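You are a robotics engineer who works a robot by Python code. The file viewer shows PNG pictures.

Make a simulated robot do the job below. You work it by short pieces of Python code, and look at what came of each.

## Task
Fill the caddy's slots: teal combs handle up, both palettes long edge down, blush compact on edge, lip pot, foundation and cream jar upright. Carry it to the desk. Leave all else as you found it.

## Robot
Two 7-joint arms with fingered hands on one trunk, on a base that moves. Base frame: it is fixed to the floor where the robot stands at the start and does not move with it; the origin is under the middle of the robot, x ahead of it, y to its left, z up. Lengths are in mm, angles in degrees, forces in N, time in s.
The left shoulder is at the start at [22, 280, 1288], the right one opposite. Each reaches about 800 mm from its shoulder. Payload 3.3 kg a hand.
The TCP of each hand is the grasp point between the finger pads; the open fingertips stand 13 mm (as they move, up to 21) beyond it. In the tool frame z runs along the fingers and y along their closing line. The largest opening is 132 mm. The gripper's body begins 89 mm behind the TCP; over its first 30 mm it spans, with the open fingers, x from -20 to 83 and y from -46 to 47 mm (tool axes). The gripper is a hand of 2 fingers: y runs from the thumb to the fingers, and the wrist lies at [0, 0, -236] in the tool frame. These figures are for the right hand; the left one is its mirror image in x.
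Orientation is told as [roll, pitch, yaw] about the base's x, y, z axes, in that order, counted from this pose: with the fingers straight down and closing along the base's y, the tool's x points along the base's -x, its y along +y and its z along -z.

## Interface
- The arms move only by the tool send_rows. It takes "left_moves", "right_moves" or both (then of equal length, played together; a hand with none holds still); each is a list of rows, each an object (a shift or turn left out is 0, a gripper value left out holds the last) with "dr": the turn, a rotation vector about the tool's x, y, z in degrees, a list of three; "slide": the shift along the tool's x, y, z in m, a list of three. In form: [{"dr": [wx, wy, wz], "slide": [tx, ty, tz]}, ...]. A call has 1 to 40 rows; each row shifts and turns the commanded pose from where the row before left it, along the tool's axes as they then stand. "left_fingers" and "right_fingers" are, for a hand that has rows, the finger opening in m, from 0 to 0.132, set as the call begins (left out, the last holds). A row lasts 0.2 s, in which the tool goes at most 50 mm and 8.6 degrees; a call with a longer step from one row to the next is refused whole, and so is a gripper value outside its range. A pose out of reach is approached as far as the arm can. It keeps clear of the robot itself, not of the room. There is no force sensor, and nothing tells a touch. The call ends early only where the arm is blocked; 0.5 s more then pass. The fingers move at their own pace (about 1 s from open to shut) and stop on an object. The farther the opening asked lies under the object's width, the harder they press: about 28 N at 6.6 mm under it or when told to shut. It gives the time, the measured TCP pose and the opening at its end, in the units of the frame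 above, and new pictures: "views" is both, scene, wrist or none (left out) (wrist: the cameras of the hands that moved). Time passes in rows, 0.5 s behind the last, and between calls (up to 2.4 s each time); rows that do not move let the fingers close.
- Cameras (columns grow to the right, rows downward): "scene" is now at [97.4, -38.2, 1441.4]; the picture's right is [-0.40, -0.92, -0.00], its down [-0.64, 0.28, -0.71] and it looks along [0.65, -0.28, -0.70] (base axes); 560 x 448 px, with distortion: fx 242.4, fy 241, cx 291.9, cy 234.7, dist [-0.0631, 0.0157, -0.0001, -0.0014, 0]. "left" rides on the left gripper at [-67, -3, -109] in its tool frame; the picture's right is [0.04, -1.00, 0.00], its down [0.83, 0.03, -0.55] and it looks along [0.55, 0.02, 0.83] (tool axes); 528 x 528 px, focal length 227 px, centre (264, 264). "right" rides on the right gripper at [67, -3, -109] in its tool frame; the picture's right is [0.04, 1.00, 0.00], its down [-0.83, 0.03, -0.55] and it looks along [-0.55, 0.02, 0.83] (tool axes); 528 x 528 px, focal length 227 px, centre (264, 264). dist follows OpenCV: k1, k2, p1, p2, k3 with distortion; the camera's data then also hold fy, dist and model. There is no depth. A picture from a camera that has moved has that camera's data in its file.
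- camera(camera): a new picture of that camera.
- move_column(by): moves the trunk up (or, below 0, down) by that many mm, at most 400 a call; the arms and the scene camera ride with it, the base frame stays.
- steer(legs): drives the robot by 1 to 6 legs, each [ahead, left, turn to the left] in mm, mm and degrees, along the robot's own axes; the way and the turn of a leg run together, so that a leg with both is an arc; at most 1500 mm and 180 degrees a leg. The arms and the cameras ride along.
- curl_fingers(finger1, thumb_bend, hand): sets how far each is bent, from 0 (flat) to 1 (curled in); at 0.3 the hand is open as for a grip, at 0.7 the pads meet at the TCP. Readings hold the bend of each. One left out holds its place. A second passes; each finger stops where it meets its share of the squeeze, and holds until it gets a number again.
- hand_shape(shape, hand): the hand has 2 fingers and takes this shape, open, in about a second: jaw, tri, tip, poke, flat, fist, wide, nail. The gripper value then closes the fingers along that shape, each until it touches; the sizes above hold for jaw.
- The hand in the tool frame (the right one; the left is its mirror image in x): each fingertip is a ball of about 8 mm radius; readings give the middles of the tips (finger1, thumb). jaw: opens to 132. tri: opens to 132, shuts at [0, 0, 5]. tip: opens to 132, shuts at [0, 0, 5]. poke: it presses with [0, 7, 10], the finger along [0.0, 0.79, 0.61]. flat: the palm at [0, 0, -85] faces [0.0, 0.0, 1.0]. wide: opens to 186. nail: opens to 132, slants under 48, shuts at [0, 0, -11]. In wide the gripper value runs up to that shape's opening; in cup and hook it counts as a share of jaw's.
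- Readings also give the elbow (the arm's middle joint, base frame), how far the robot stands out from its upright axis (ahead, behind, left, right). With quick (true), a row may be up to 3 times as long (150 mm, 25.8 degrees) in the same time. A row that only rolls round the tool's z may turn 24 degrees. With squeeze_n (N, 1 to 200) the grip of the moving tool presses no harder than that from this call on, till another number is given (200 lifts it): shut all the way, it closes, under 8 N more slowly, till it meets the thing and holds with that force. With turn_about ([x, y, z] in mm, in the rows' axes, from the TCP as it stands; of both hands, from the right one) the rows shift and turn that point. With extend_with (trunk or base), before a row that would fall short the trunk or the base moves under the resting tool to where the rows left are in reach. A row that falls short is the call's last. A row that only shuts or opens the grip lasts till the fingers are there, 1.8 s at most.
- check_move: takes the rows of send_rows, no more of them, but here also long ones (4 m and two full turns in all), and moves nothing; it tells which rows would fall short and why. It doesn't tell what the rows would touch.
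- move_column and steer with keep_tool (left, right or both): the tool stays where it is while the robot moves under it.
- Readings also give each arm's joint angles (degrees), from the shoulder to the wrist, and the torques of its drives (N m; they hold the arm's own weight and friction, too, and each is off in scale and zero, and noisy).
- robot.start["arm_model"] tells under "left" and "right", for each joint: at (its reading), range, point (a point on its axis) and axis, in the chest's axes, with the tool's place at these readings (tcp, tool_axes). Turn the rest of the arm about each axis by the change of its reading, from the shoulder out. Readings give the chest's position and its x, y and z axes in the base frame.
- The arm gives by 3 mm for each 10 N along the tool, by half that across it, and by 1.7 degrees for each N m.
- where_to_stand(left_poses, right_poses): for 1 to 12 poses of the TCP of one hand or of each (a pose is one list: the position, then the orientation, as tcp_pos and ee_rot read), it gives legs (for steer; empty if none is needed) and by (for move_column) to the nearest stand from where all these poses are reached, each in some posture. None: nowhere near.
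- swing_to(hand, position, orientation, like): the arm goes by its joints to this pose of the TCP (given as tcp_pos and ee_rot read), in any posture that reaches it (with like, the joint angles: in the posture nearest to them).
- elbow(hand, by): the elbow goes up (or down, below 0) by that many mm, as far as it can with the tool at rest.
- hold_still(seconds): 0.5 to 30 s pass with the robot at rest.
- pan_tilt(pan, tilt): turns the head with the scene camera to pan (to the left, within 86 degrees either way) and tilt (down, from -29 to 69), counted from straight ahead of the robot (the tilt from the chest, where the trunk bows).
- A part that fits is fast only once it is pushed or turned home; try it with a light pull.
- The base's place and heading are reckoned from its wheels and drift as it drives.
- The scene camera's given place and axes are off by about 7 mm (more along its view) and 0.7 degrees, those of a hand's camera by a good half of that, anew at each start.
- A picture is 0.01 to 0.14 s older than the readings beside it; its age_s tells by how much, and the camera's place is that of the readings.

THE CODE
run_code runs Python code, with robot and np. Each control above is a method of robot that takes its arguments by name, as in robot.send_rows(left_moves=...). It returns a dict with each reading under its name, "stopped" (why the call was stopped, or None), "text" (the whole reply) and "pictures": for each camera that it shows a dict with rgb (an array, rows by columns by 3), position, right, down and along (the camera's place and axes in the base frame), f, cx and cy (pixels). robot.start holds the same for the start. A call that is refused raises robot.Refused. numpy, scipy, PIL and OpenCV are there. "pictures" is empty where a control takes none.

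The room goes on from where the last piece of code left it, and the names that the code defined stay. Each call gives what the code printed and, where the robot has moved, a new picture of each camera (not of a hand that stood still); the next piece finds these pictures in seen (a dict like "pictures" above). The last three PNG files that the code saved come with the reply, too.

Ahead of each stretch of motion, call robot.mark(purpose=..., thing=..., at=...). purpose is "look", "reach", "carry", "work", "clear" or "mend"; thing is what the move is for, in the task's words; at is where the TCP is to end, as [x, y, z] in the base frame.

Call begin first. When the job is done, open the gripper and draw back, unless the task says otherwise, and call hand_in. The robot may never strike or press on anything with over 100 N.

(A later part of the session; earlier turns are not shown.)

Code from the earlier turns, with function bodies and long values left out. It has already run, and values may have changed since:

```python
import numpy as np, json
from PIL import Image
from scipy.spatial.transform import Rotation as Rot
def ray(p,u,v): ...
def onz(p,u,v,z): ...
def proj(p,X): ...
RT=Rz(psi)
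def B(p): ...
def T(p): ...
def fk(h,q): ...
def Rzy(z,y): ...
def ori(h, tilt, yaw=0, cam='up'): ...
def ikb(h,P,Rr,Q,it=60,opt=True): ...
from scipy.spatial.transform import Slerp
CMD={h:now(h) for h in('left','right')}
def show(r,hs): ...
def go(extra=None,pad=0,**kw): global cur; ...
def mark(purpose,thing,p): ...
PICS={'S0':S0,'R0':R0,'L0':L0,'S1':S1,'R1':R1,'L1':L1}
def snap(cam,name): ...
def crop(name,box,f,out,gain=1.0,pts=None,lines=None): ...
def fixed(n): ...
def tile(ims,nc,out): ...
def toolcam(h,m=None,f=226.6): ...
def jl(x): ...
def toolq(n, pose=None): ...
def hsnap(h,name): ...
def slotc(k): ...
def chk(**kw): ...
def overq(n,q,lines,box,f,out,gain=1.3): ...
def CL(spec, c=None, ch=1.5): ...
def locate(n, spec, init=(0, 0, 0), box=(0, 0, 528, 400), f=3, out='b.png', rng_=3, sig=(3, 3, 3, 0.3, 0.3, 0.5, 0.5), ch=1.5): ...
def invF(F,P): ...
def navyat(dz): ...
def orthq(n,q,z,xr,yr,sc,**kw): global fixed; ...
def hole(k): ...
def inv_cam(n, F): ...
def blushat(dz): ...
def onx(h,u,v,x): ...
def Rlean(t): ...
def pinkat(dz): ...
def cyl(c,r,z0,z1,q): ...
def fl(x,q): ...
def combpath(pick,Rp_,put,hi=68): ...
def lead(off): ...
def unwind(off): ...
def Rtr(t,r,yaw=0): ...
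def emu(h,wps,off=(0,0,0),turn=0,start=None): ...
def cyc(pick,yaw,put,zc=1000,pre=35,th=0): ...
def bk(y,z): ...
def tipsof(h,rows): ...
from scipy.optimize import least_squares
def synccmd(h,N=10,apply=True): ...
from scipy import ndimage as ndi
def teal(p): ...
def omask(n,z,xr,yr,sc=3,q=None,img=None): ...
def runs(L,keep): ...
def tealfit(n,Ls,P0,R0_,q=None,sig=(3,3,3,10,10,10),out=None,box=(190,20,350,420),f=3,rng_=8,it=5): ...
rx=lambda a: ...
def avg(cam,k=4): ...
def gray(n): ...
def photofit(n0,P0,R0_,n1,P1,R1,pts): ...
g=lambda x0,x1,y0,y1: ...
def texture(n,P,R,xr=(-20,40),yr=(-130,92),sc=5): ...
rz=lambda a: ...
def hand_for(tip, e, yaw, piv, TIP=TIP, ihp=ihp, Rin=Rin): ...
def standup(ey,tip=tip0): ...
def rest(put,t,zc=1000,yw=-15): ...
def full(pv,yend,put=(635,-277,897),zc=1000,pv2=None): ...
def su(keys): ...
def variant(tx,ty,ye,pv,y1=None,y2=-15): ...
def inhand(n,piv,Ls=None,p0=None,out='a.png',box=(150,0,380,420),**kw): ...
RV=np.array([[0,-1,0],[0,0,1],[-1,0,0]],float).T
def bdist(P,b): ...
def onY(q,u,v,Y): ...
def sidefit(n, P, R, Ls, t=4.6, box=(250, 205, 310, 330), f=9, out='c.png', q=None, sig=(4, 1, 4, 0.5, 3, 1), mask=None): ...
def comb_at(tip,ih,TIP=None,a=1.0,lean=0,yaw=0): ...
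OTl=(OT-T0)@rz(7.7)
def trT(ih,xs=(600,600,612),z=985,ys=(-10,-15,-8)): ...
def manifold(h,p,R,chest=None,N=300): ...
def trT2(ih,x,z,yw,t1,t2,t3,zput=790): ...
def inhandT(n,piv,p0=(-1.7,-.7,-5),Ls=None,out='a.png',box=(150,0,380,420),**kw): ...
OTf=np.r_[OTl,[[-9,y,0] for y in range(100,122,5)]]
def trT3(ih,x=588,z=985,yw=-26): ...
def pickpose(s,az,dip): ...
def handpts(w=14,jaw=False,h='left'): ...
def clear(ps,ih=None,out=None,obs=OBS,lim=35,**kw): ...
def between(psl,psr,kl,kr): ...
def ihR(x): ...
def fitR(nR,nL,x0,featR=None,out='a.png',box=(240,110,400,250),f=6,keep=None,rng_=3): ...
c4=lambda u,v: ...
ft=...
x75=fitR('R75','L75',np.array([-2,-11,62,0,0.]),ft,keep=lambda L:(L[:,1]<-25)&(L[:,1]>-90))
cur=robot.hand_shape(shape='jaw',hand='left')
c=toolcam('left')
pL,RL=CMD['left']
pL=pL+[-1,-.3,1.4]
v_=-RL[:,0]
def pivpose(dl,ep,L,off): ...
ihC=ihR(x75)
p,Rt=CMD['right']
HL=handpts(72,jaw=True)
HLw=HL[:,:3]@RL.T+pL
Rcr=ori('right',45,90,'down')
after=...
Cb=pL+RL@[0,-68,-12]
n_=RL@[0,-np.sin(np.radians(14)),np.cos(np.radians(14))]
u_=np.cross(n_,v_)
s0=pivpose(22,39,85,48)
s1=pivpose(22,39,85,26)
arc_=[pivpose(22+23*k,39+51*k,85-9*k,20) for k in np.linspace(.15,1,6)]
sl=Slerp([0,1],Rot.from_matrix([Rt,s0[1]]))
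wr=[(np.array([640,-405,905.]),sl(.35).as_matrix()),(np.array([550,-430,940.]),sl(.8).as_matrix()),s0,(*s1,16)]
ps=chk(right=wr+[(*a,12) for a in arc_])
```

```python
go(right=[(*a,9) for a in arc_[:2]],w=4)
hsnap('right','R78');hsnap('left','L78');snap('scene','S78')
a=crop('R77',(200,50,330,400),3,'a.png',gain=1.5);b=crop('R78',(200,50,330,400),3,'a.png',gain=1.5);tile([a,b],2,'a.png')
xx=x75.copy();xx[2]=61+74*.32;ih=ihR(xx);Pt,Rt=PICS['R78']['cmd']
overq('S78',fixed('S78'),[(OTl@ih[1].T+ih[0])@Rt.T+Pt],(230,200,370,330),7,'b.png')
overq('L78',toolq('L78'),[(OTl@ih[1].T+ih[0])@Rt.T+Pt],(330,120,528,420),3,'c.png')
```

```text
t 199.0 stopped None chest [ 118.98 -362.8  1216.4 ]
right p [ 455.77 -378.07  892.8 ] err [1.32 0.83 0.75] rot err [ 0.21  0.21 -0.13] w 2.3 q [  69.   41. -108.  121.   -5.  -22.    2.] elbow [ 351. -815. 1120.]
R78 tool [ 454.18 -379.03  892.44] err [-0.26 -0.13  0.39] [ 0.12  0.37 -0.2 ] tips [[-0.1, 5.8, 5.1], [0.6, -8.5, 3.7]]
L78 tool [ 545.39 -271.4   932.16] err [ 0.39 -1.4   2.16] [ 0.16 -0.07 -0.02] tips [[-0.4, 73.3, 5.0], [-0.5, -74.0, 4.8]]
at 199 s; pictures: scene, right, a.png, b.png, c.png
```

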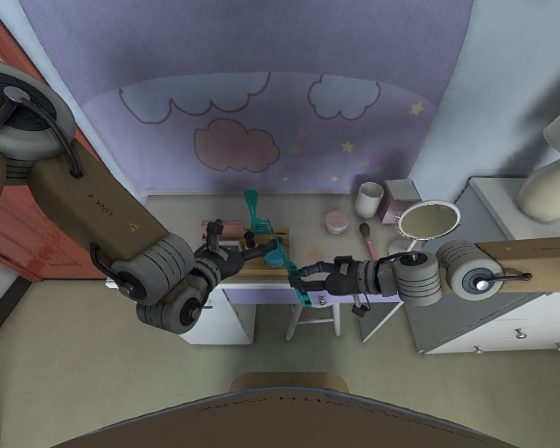

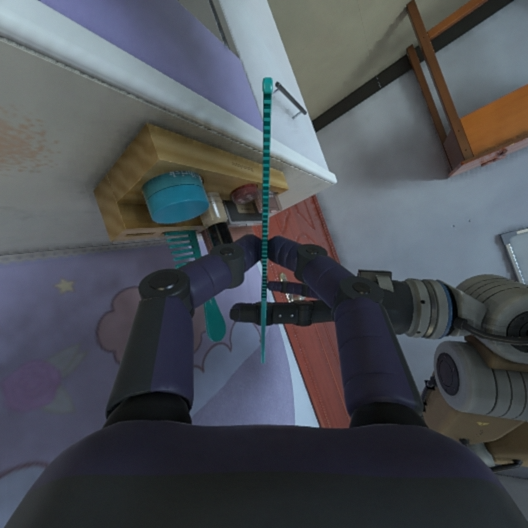

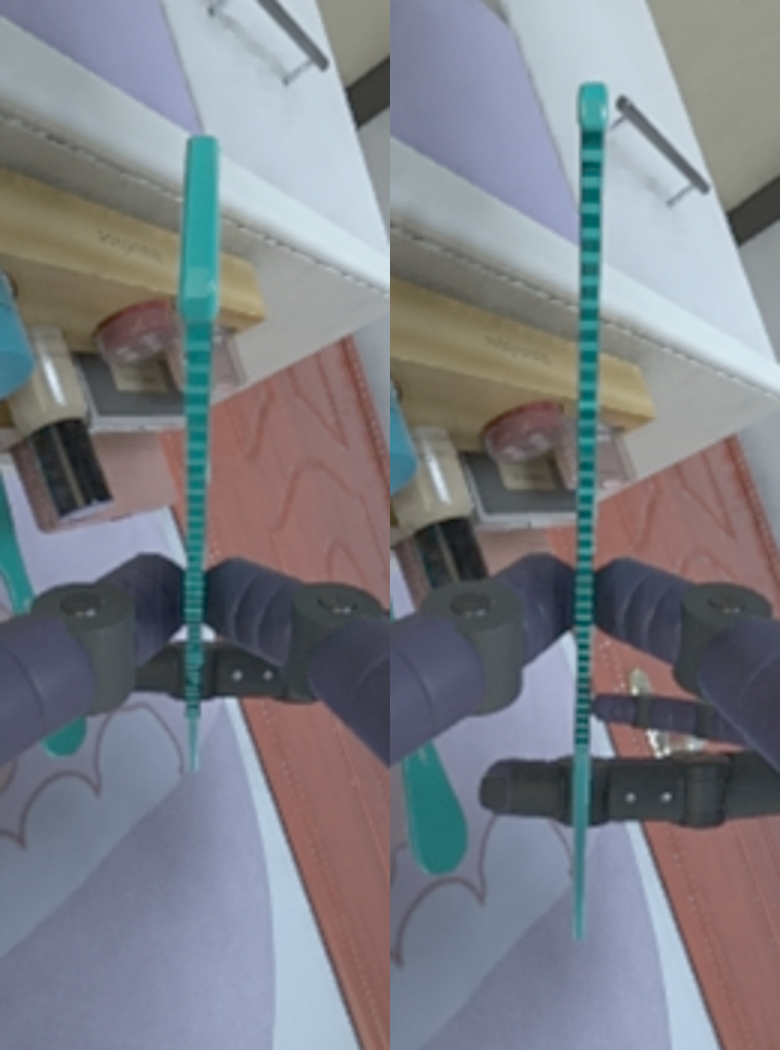

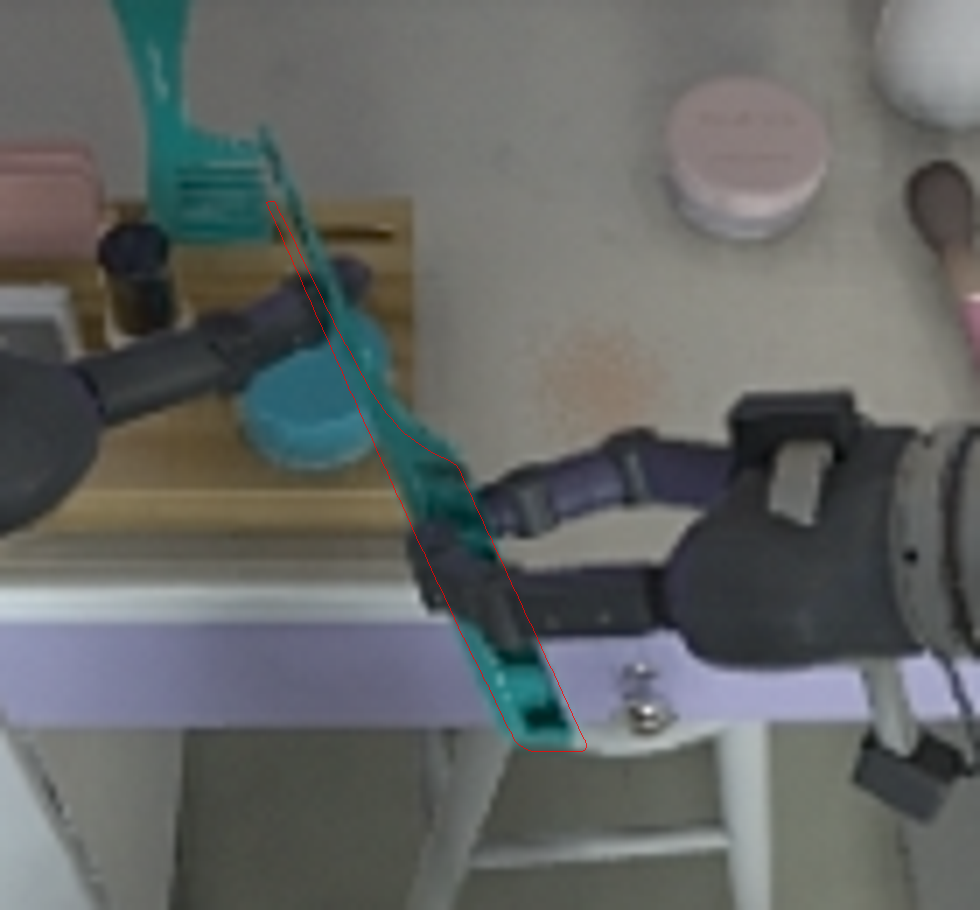

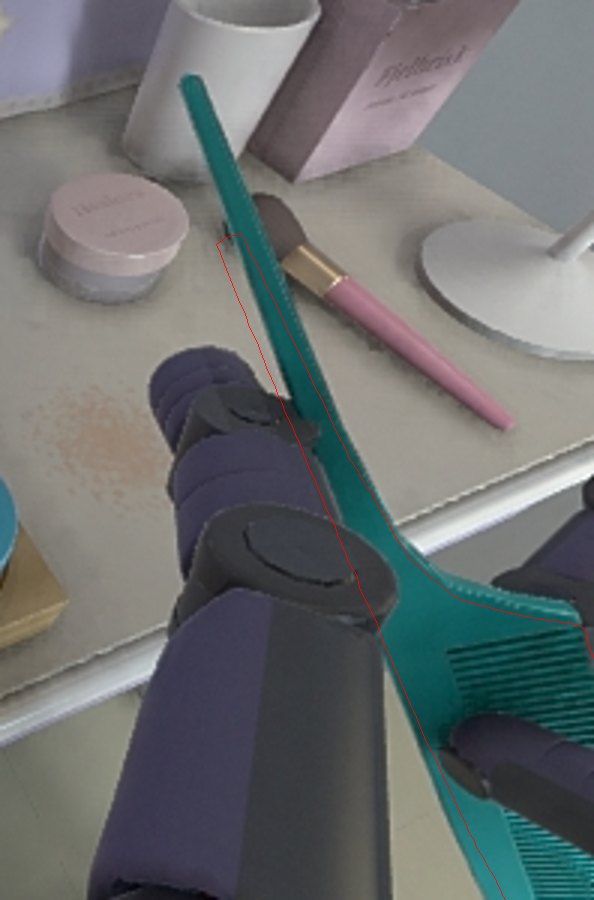

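```python
rest_=[(*a,11) for a in arc_[2:]]+[(*pivpose(45,90,76,42),16)]
go(right=rest_,w=5)
hsnap('right','R79');hsnap('left','L79');snap('scene','S79')
xx=x75.copy();xx[2]=137;ih=ihR(xx);Pt,Rt=PICS['R79']['cmd']
overq('S79',fixed('S79'),[(OTl@ih[1].T+ih[0])@Rt.T+Pt],(230,200,370,330),7,'b.png')
overq('L79',toolq('L79'),[(OTl@ih[1].T+ih[0])@Rt.T+Pt],(330,120,528,520),3,'c.png')
overq('R79',toolq('R79'),[(OTl@ih[1].T+ih[0])@Rt.T+Pt],(200,100,330,450),3,'a.png')
```

```text
t 200.7 stopped None chest [ 119.11 -362.86 1216.4 ]
right p [ 459.74 -357.5   872.3 ] err [ 0.1   0.72 -0.21] rot err [ 0.02 -0.28 -0.13] w 0.3 q [  79.   28. -106.  112.  -27.  -15.   21.] elbow [ 393. -757. 1154.]
R79 tool [ 460.45 -356.44  872.48] err [ 0.8   1.77 -0.03] [ 0.14 -0.25  0.01] tips [[-0.1, 2.8, 4.2], [1.1, -6.2, 3.8]]
L79 tool [ 545.06 -271.46  932.26] err [ 0.06 -1.46  2.26] [ 0.15 -0.07 -0.03] tips [[-0.4, 73.3, 5.0], [-0.5, -74.0, 4.8]]
at 201 s; pictures: scene, right, b.png, c.png, a.png
```

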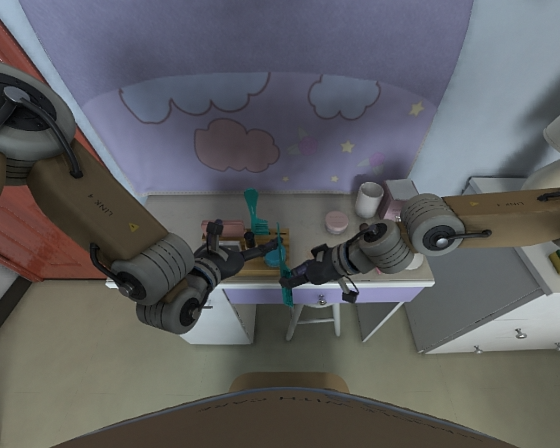

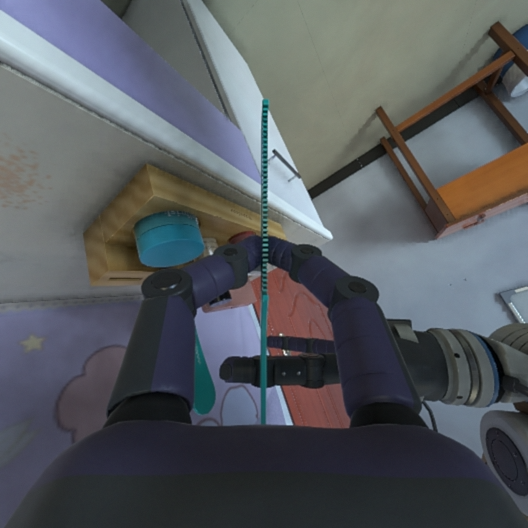

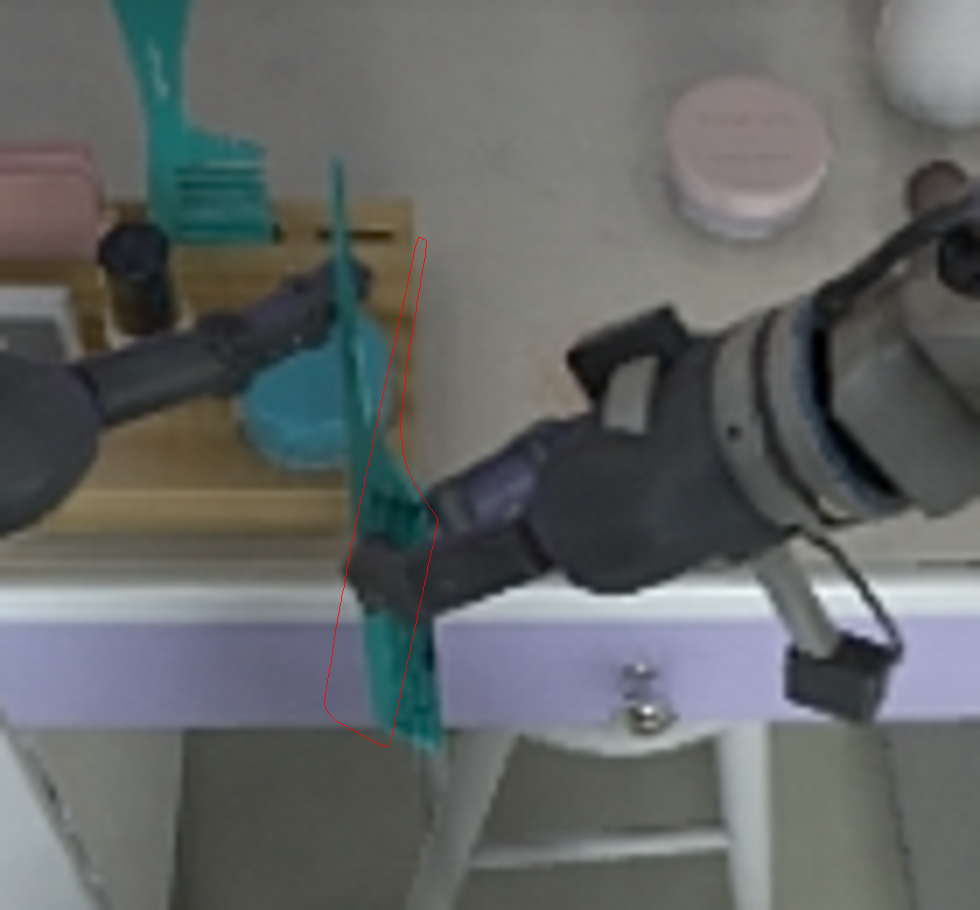

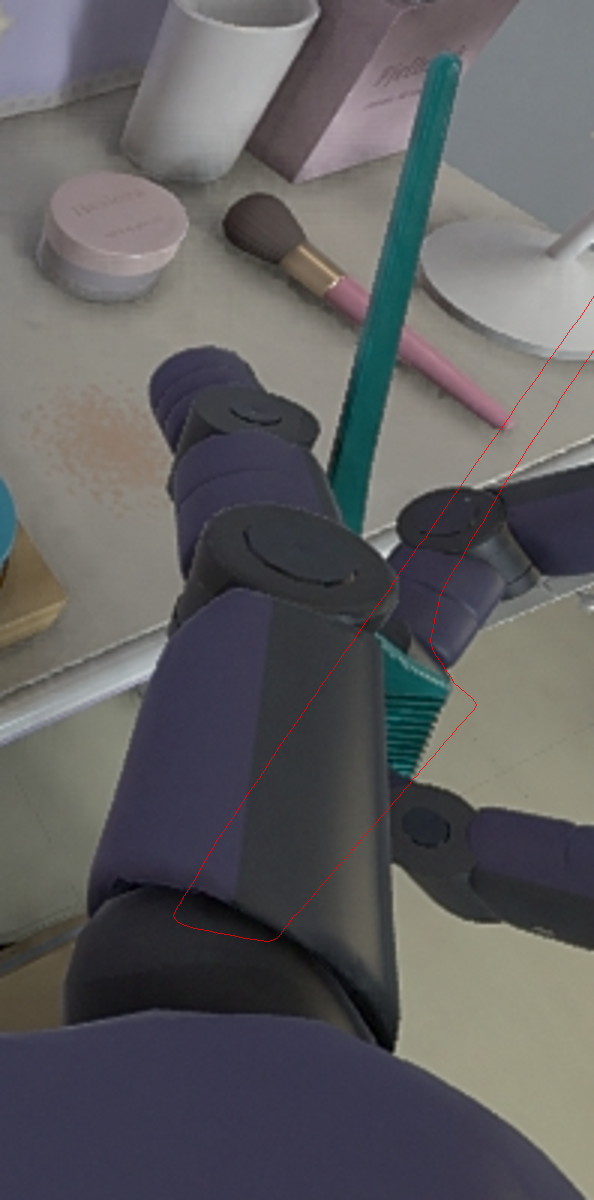

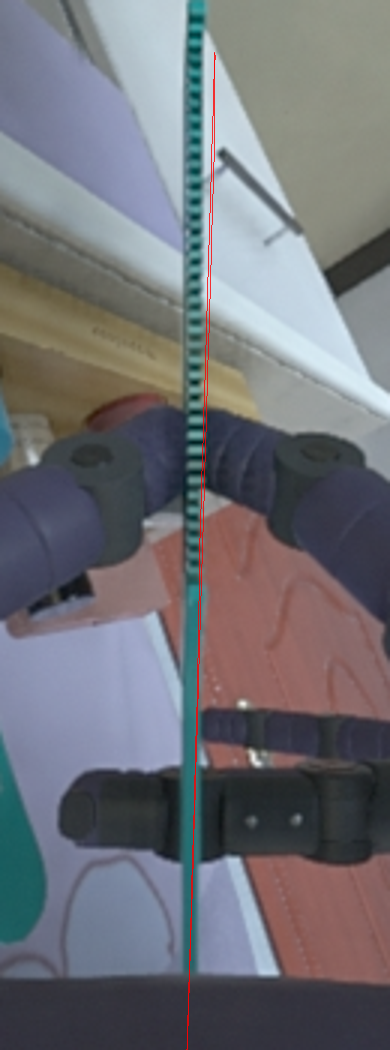

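```python
hsnap('right','R80');hsnap('left','L80');snap('scene','S80')
a=crop('R77',(215,215,315,305),5,'a.png',gain=1.8);b=crop('R79',(215,215,315,305),5,'a.png',gain=1.8);c_=crop('R80',(215,215,315,305),5,'a.png',gain=1.8);tile([a,b,c_],3,'a.png')
def fitR2(nR,views,x0,featR=None,rng_=6,sig0=(4,4,30,4,4)):
    # views: (name,camera,keep); every view gets its own small shift
    Pt,Rt=PICS[nR]['cmd'];cR=toolcam('right');x=np.r_[x0[:5],np.zeros(3*len(views))]
    def F(x,L,j): p,R=ihR(x);return ((L+[0,0,-1.2])@R.T+p)@Rt.T+Pt+x[5+3*j:8+3*j]
    for k in range(6):
        D=[]
        for j,(n,q,keep) in enumerate(views):
            Ls=runs(OTl,keep);t=teal(PICS[n]);uv=[proj(q,B(F(x,L,j))) for L in Ls];U=np.concatenate(uv);tg=np.concatenate([np.gradient(u,axis=0) for u in uv])
            N=np.c_[-tg[:,1],tg[:,0]];N/=np.linalg.norm(N,axis=1)[:,None]+1e-9
            Uc=np.concatenate([proj(q,B(F(x,np.c_[np.where(L[:,1]>25,-9,0),L[:,1].clip(-80,200),L[:,2]],j))) for L in Ls]);N*=np.sign(((U-Uc)*N).sum(1))[:,None]
            ts=np.arange(-rng_-.5,rng_+.51,.1);S=U[:,None]+ts[None,:,None]*N[:,None]
            v=ndi.map_coordinates(t,[S[...,1],S[...,0]],order=1);g=v[:,:-10]-v[:,10:];kk=g.argmax(1);ok=(kk>0)&(kk<g.shape[1]-1)&(g.max(1)>.2);D.append((Ls,q,N,ok,S[np.arange(len(kk)),kk+5]))
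        def res(x_):
            r=[((np.concatenate([proj(q,B(F(x_,L,j))) for L in Ls])-pts)*N).sum(1)[ok]/1.2 for j,(Ls,q,N,ok,pts) in enumerate(D)]
            p,R=ihR(x_);r2=[(proj(cR,p+R@np.array(l))[0]-uv_)/.5 for l,uv_ in featR or []]
            return np.r_[np.concatenate(r),np.ravel(r2),x_[5:]/1.2,(x_[:5]-x0[:5])/np.array(sig0)]
        o=least_squares(res,x,loss='soft_l1');x=o.x;rng_=max(1.5,rng_*.7)
    p,R=ihR(x);print('x',x.round(2),'feat',[(proj(cR,p+R@np.array(l))[0]-uv_).round(1) for l,uv_ in featR or []]);return x,F
x80,F80=fitR2('R80',[('L80',toolq('L80'),lambda L:(L[:,1]>72)&(L[:,1]<98)),('S80',fixed('S80'),lambda L:(L[:,1]<-55)|((L[:,1]>5)&(L[:,1]<45)))],np.array([-1.3,-13,120,0,0.]),[((14,-92.5,-1.6),(265.5,98)),((13.3,10,-1.6),(264.3,295.5))],rng_=8)
overq('S80',fixed('S80'),[F80(x80,OTl,1)],(250,210,330,320),8,'b.png');overq('L80',toolq('L80'),[F80(x80,OTl,0)],(330,120,528,520),3,'c.png')
```

```text
R80 tool [ 460.45 -356.44  872.48] err [ 0.8   1.77 -0.03] [ 0.14 -0.25  0.01] tips [[-0.1, 2.8, 4.2], [1.1, -6.2, 3.8]]
L80 tool [ 545.06 -271.46  932.26] err [ 0.06 -1.46  2.26] [ 0.15 -0.07 -0.03] tips [[-0.4, 73.3, 5.0], [-0.5, -74.0, 4.8]]
x [ -4.14 -15.62 125.22  -1.35  -2.77   0.     0.    -0.    -0.25   0.6
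   0.18] feat [array([0.1, 0.1]), array([-0.2, -0.1])]
at 201 s; pictures: a.png, b.png, c.png
```

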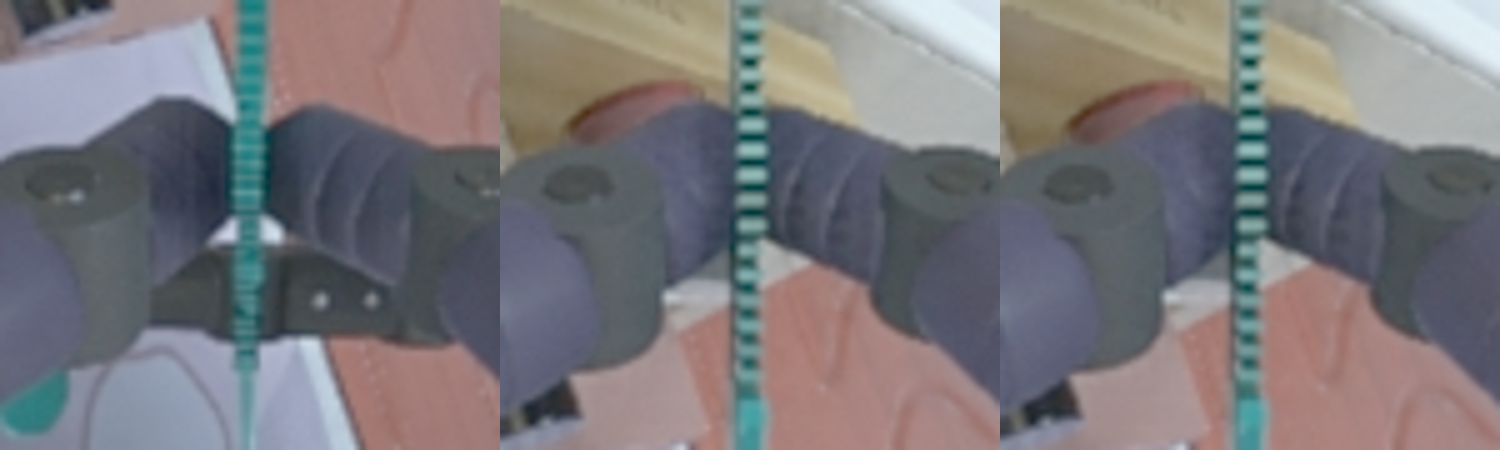

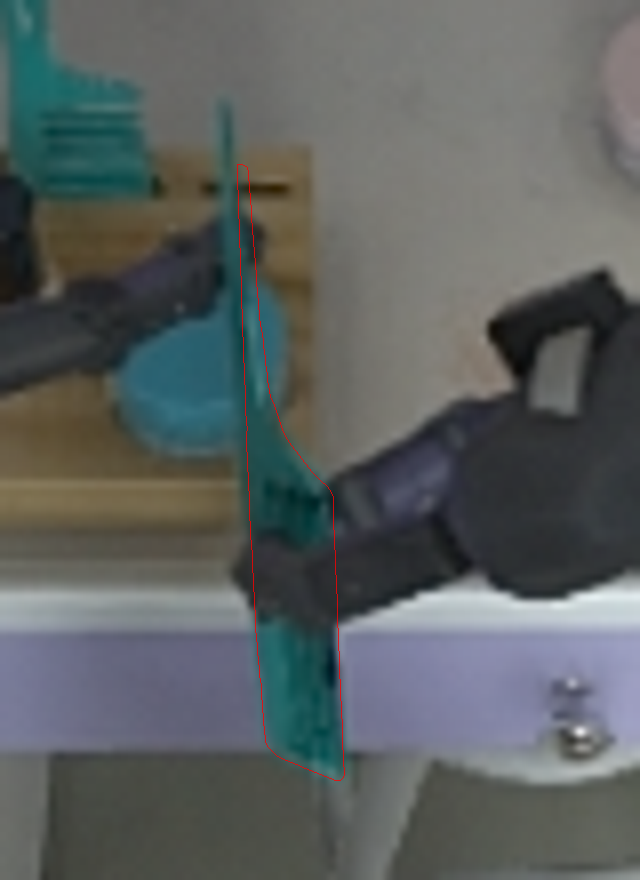

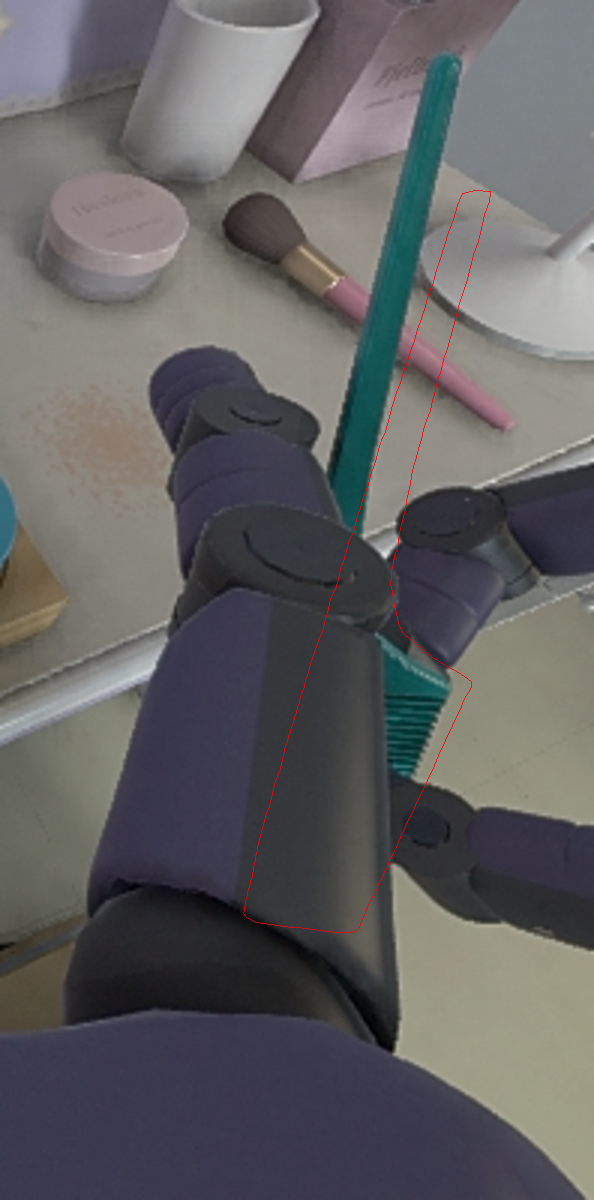

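```python
x80,F80=fitR2('R80',[('L80',toolq('L80'),lambda L:((L[:,1]>66)&(L[:,1]<98))|((L[:,1]>-5)&(L[:,1]<20)&(L[:,0]>5))),('S80',fixed('S80'),lambda L:(L[:,1]<-55)|((L[:,1]>5)&(L[:,1]<45)))],np.array([-1.3,-15.5,123.5,-1.3,-2.7]),[((14,-92.5,-1.6),(265.5,98)),((13.3,10,-1.6),(264.3,295.5))],rng_=9)
overq('S80',fixed('S80'),[F80(x80,OTl,1)],(250,210,330,320),6,'b.png');overq('L80',toolq('L80'),[F80(x80,OTl,0)],(380,120,528,420),3,'c.png')
ihC=ihR(x80);TIPT=np.array([0.7,-92.5,-1.6])
hov=comb_at((630.4,-340.3,826),ihC,TIP=TIPT,a=0);fin=comb_at((630.4,-340.3,775),ihC,TIP=TIPT,a=0);print(hov[0],hov[1][:,2],fin[0])
p,Rt=CMD['right'];sl=Slerp([0,1],Rot.from_matrix([Rt,hov[1]]))
wr=[(p+u_*32+v_*8,Rt,22),(np.array([530,-400,912.]),sl(.3).as_matrix()),(np.array([612,-362,922.]),sl(.9).as_matrix()),(*hov,18)]
ps=chk(right=wr+[(*fin,12)],w=6);clear(ps['right'],ihC,OTf,w=6,jaw=True,h='right',lim=45)
print('comb to left hand',[round(float((np.linalg.norm(((OTf@ihC[1].T+ihC[0])@R.T+p)[:,None]-HLw,axis=2)-HL[:,3]).min())) for p,R in ps['right']])
between([(pL,RL)]*len(ps['right']),ps['right'],dict(w=72,jaw=True),dict(w=9,jaw=True,h='right'))
def armpts(h,p,R,q0):
    c=np.array(cur['chest position']);A=np.array(cur['chest axes']).T
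    Q,m=ikb(h,(A.T@(B(p)-c))[None],(A.T@RT@R)[None],np.array([q0],float),opt=False);return Q[0].round(),[T(c+A@x).round() for x in fk(h,Q[0])[2][3:6]]
print(armpts('right',*fin,cur['right_joint angles']))
```

```text
x [ -2.39 -15.5  123.58  -1.21  -2.55   0.65   2.76   2.09  -0.05   0.09
   0.38] feat [array([0.5, 0.1]), array([-0.1,  0. ])]
[ 629.61 -340.68  905.34] [ 0.02  0.83 -0.55] [ 629.61 -340.68  854.34]
15 rows: ok
{('comb', 'rear'): (0.0, 10), ('hand', 'rear'): (26.6, 14), ('comb', 'jar'): (25.1, 7), ('hand', 'jar'): (34.4, 14), ('comb', 'front'): (17.8, 14), ('comb', 'wide'): (27.3, 10), ('hand', 'wide'): (28.8, 12), ('comb', 'widehead'): (15.1, 10), ('hand', 'widehead'): (16.8, 14), ('comb', 'table'): (18.6, 14)}
comb to left hand [5, 23, 27, 35, 39, 46, 58, 74, 86, 95, 96, 96, 96, 96, 96]
hand to hand [np.float64(50.0), np.float64(58.0), np.float64(48.0), np.float64(39.0), np.float64(33.0), np.float64(33.0), np.float64(37.0), np.float64(47.0), np.float64(49.0), np.float64(49.0), np.float64(50.0), np.float64(53.0), np.float64(56.0), np.float64(62.0), np.float64(65.0)]
(array([  73.,    2., -114.,   31.,  -12.,   49.,  -24.]), [array([ 407., -625., 1117.]), array([ 576., -562., 1030.]), array([ 625., -537.,  985.])])
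at 201 s; pictures: scene, b.png, c.png
```

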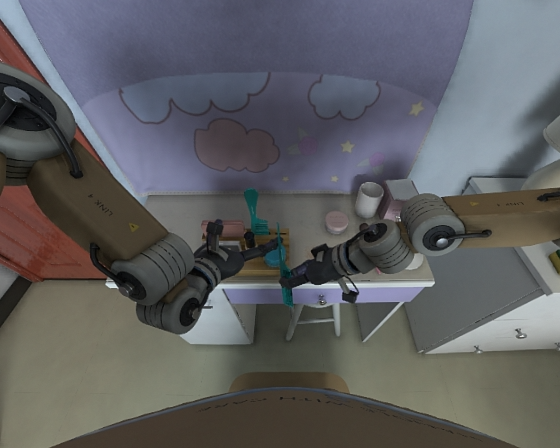

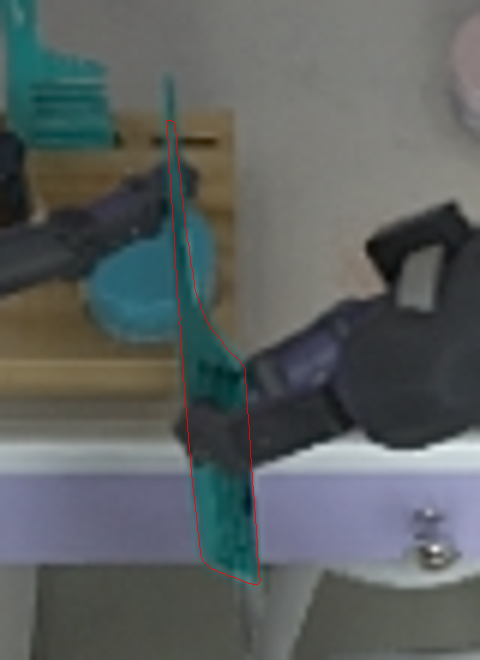

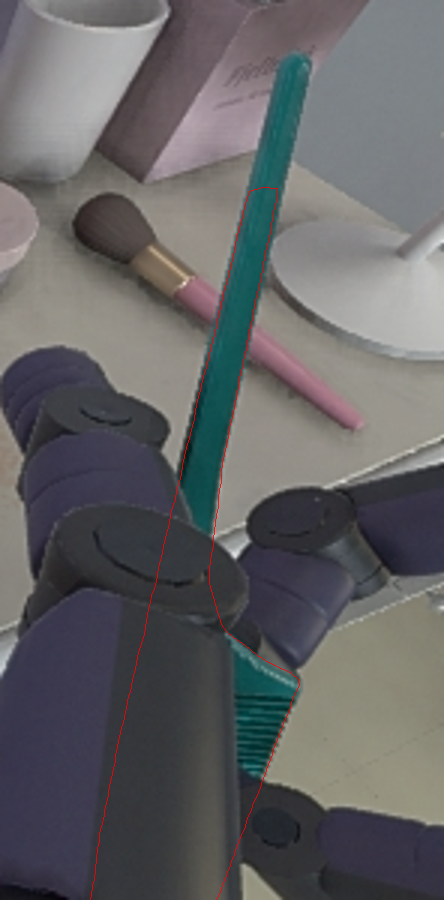

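```python
mark('carry','teal tail comb',fin[0])
go(right=wr,w=6,v=36,pad=1)
hsnap('right','R81');hsnap('left','L81');snap('scene','S81');print(cur['right_fingertips'])
Pt,Rt=PICS['R81']['cmd'];Cw=(OTl@ihC[1].T+ihC[0])@Rt.T+Pt
sl_=CL([('tail',k,0,1) for k in 'FBLR'],ch=0)
overq('L81',toolq('L81'),[Cw]+sl_,(255,120,365,280),6,'a.png',gain=1.5)
overq('R81',toolq('R81'),[Cw]+sl_,(215,30,315,150),8,'b.png',gain=1.6)
```

```text
t 204.3 stopped None chest [ 122.44 -362.3  1218.7 ]
right p [ 629.43 -339.12  906.1 ] err [-0.18  1.57  0.76] rot err [-0.07 -0.06 -0.3 ] w 0.2 q [  81.   10. -110.   50.  -17.   40.  -23.] elbow [ 419. -670. 1159.]
R81 tool [ 628.78 -340.47  905.21] err [-0.83  0.22 -0.13] [-0.1  -0.   -0.23] tips [[-0.1, 2.8, 4.2], [1.1, -6.2, 3.8]]
L81 tool [ 544.14 -269.68  931.11] err [-0.86  0.32  1.11] [ 0.1  -0.1   0.05] tips [[-0.4, 73.3, 5.0], [-0.5, -74.0, 4.8]]
[[-0.1, 2.8, 4.2], [1.1, -6.2, 3.8]]
at 204 s; pictures: scene, right, a.png, b.png
```

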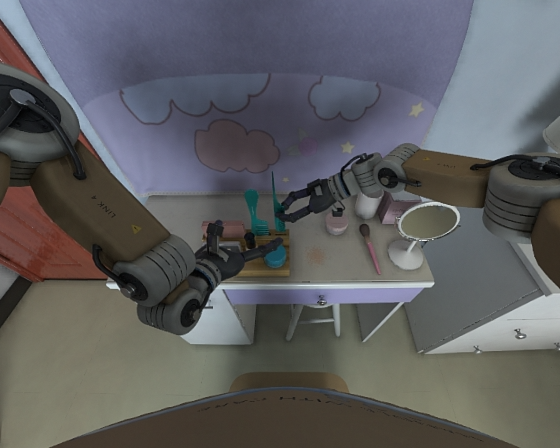

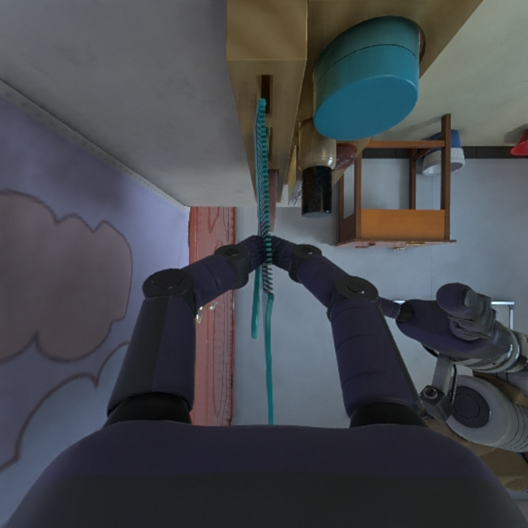

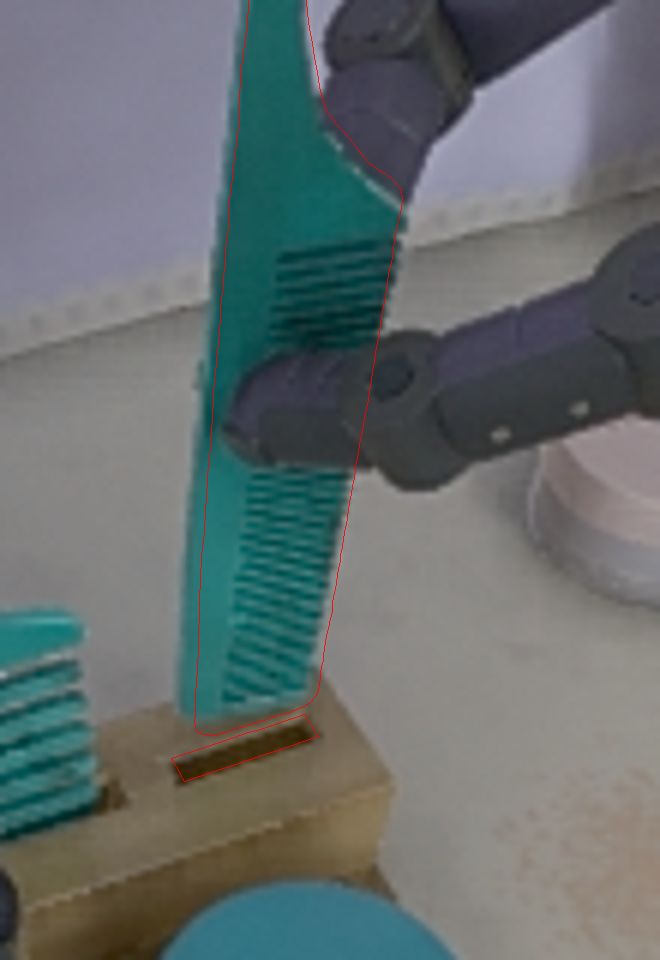

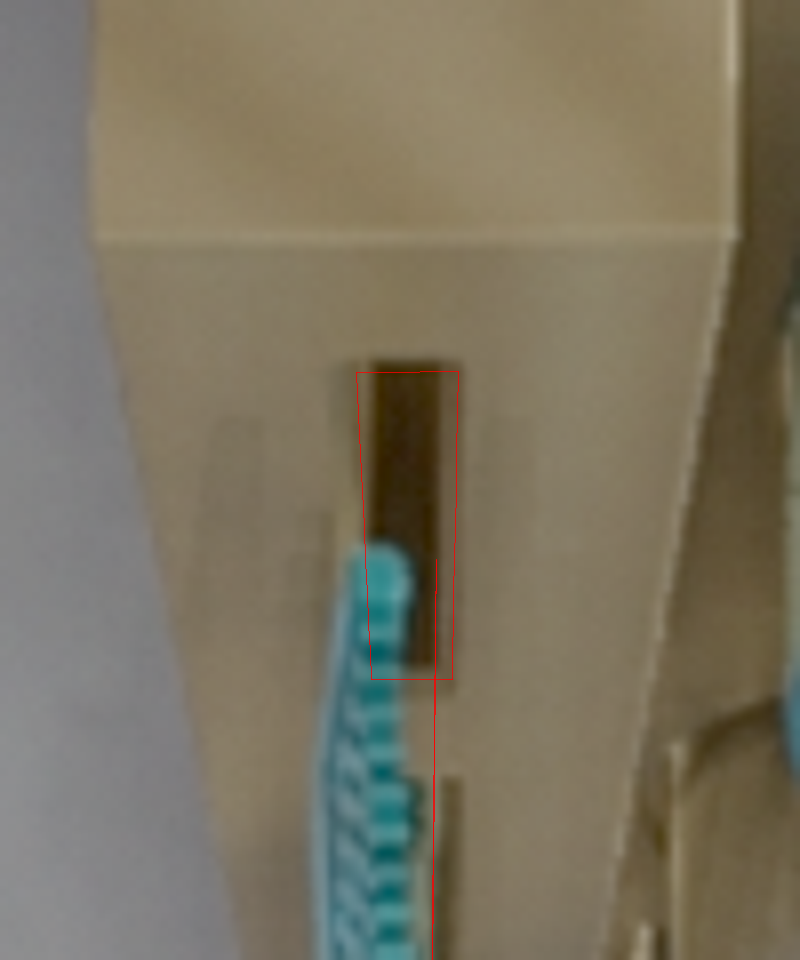

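```python
a=crop('R81',(235,85,295,255),6,'a.png',gain=1.7);b=crop('R81',(235,255,295,425),6,'a.png',gain=1.7);tile([a,b],2,'a.png')
sR2=[('uFR','uBR',.08,.92,10),('bBR','uBR',.5,.95,6),('cMR','uFR',.1,.9,6),('uBL','uBR',.8,.98,8),('uFL','uFR',.8,.98,8)]
FR,xR=locate('R81',sR2,box=(215,0,315,150),f=6,out='b.png',sig=(2,.7,2,.05,.1,.3,.5));print(FR(slotc('tail')))
sL2=[('uFR','uBR',.3,.9,6),('uFL','uFR',.7,.97,10),('cMR','uFR',.1,.9,5),('cFR','cMR',.05,.7,8),('cFL','cFR',.2,.97,16),('bFL','bFR',.3,.97,14),('tail','F'),('tail','L'),('tail','R')]
FL,xL=locate('L81',sL2,box=(160,200,370,410),f=4,out='c.png',sig=(2,2,2,.1,.1,.3,.5));print(FL(slotc('tail')))
```

```text
fit [ 0.23 -3.6   3.54  0.    0.02 -0.    1.5 ] med 0.16085263346541678 ok 1.0
[ 630.93 -343.7   819.31]
fit [ 0.01  0.07 -1.46 -0.01  0.99 -0.19 -0.47] med 0.17315814193259627 ok 0.95
[ 630.86 -340.16  813.63]
at 204 s; pictures: a.png, b.png, c.png
```

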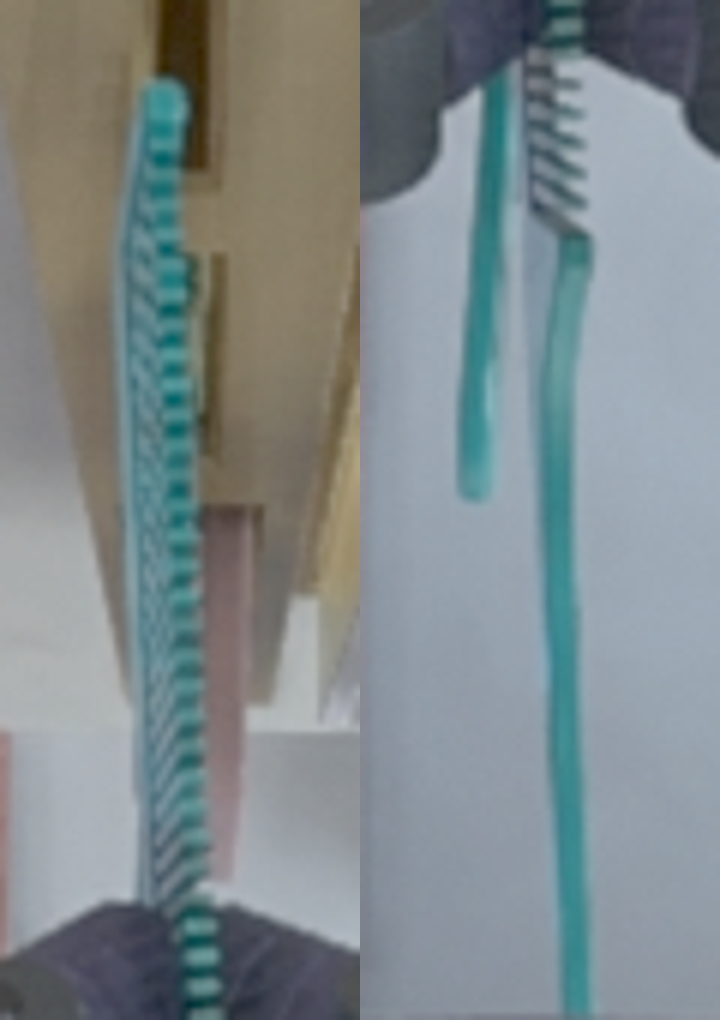

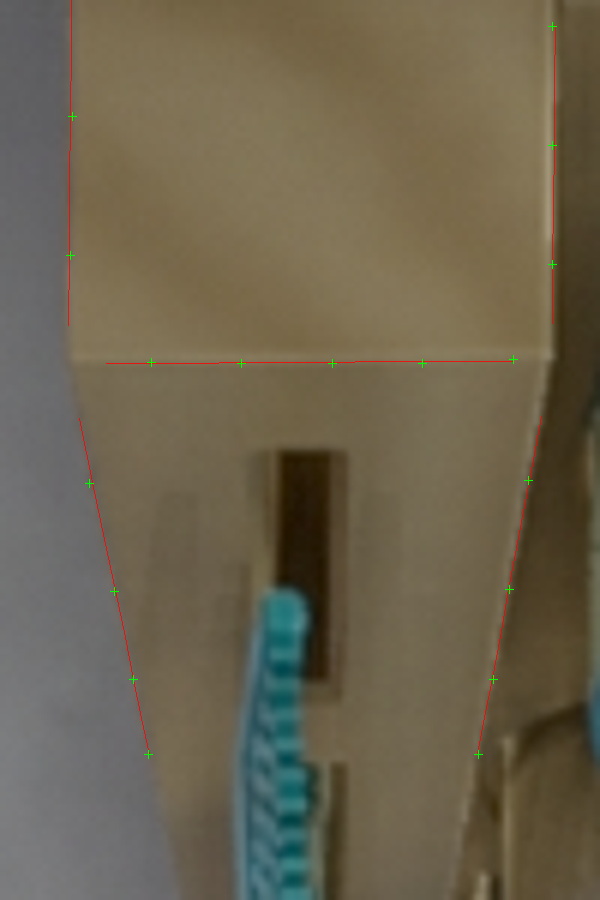

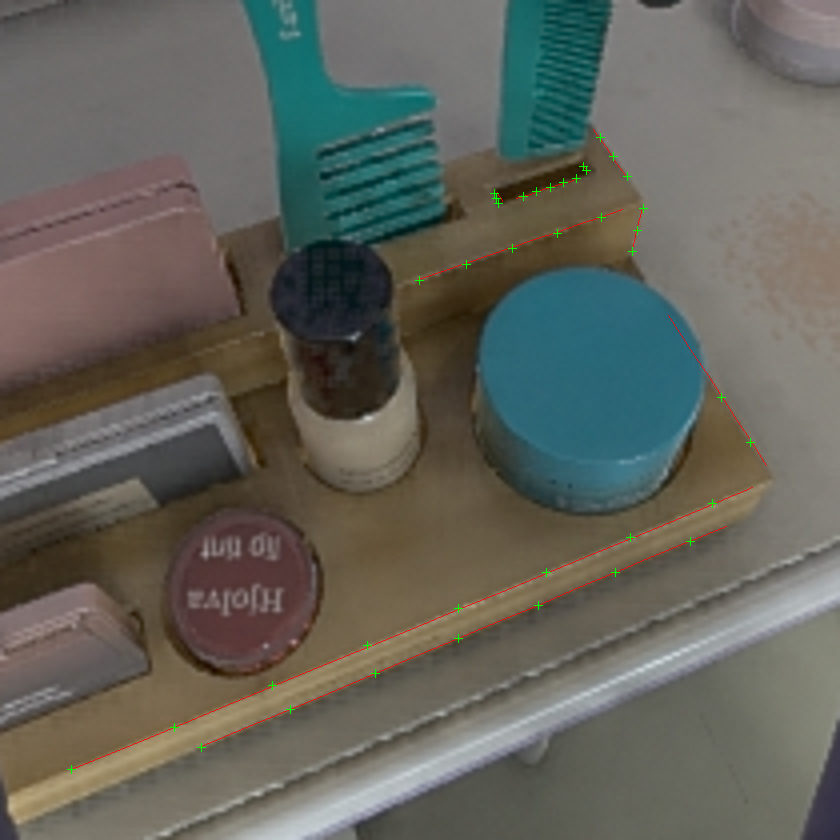

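```python
def fitC(nR,nL,P0,R0_,ptsR,linesR,keepL,shR=(0,0,0),shL=(0,0,0),rng_=5):
    qR,qL=toolq(nR),toolq(nL);Ls=runs(OTl,keepL);t=teal(PICS[nL]);x=np.zeros(6);c0=P0+R0_@TIPT
    def F(x,L): return (np.atleast_2d(L)-TIPT)@(Rot.from_rotvec(x[3:6],degrees=True).as_matrix()@R0_).T+c0+x[:3]
    for k in range(5):
        uv=[proj(qL,B(F(x,L+[0,0,-1.2])+shL)) for L in Ls];U=np.concatenate(uv);tg=np.concatenate([np.gradient(u,axis=0) for u in uv])
        N=np.c_[-tg[:,1],tg[:,0]];N/=np.linalg.norm(N,axis=1)[:,None]+1e-9
        Uc=np.concatenate([proj(qL,B(F(x,np.c_[np.where(L[:,1]>22,-9,0),L[:,1].clip(-80,200),L[:,2]])+shL)) for L in Ls]);N*=np.sign(((U-Uc)*N).sum(1))[:,None]
        ts=np.arange(-rng_-.5,rng_+.51,.1);S=U[:,None]+ts[None,:,None]*N[:,None]
        v=ndi.map_coordinates(t,[S[...,1],S[...,0]],order=1);g=v[:,:-10]-v[:,10:];kk=g.argmax(1);ok=(kk>0)&(kk<g.shape[1]-1)&(g.max(1)>.2);pts=S[np.arange(len(kk)),kk+5]
        def rr(x_):
            r=[(proj(qR,B(F(x_,l)+shR))[0]-uv_)*[1,.4] for l,uv_ in ptsR];r2=[]
            for a,b,uv_ in linesR:
                A,Bb=proj(qR,B(F(x_,[a,b])+shR));d=(Bb-A)/np.linalg.norm(Bb-A);e=np.array(uv_)-A;r2.append(d[0]*e[1]-d[1]*e[0])
            return np.r_[np.ravel(r),r2]
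        res=lambda x_:np.r_[((np.concatenate([proj(qL,B(F(x_,L+[0,0,-1.2])+shL)) for L in Ls])-pts)*N).sum(1)[ok]/2.5,rr(x_)/.3,x_/10]
        x=least_squares(res,x,loss='soft_l1').x;rng_=max(1.5,rng_*.7)
    R=Rot.from_rotvec(x[3:6],degrees=True).as_matrix()@R0_;P=F(x,[0,0,0.])[0]
    print('tip',P+R@TIPT,'turn from upright',Rot.from_matrix(R@RV.T).as_rotvec(degrees=True),'res',rr(x).round(1))
    return P,R
A1=lambda u,v:(235+u/6-.5,85+v/6-.5);A2=lambda u,v:(235+(u-360)/6-.5,255+v/6-.5)
spn=((-12.4,-90,-3.3),(-12.8,15,-3.3));tth=((14.2,-90,-1.7),(13.4,10,-1.7));tl=((-6,50,-1.7),(-7.5,100,-1.7))
Pt,Rt=PICS['R81']['cmd']
shR=np.array([.2,-.5,.5]);shL=np.array([.2,.1,-.2])
P81,R81=fitC('R81','L81',Pt+Rt@ihC[0],Rt@ihC[1],[((14.2,-91,-1.7),A1(164,100)),((13.3,11.5,-1.7),A2(575,250))],[(*spn,A1(114,245)),(*spn,A1(128,600)),(*spn,A1(139,890)),(*spn,A2(528,215)),(*tth,A1(175,400)),(*tth,A1(187,650)),(*tth,A1(200,930)),(*tl,A2(561,620)),(*tl,A2(578,1000))],lambda L:(L[:,1]<-30)|((L[:,1]>0)&(L[:,1]<70)),shR,shL)
sl_=CL([('tail',k,0,1) for k in 'FBLR'],ch=0)
overq('L81',toolq('L81'),[(OTl+[0,0,-1.2])@R81.T+P81+shL]+[s+shL for s in sl_],(255,120,365,280),6,'a.png',gain=1.5)
overq('R81',toolq('R81'),[(OTl+[0,0,z])@R81.T+P81+shR for z in(0,-3.4)]+[s+shR for s in sl_],(225,60,305,180),8,'b.png',gain=1.6)
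qR=toolq('R81');print([T(onz(qR,215+u/8-.5,30+v/8-.5,816.3-d)).round(1) for u,v,d in ((372,365,1.5),(440,365,1.5),(437,665,1.5),(340,362,0),(463,362,0),(455,693,0))])
print('pinch in comb',R81.T@(Pt+Rt@[0,-1.7,4]-P81))
```

```text
tip [ 634.55 -339.69  825.24] turn from upright [ 0.25 -3.17 -8.93] res [-0.3 -0.3  0.1  0.5 -0.1  0.3  0.6 -1.5  0.2  0.1 -0.   0.1 -0.1]
[array([ 633.1, -354.5,  814.8]), array([ 628.7, -354.4,  814.8]), array([ 628.6, -325.4,  814.8]), array([ 635. , -356.5,  816.3]), array([ 627.2, -356.5,  816.3]), array([ 627.2, -324.3,  816.3])]
pinch in comb [ -1.72 -14.6   -2.39]
at 204 s; pictures: a.png, b.png
```

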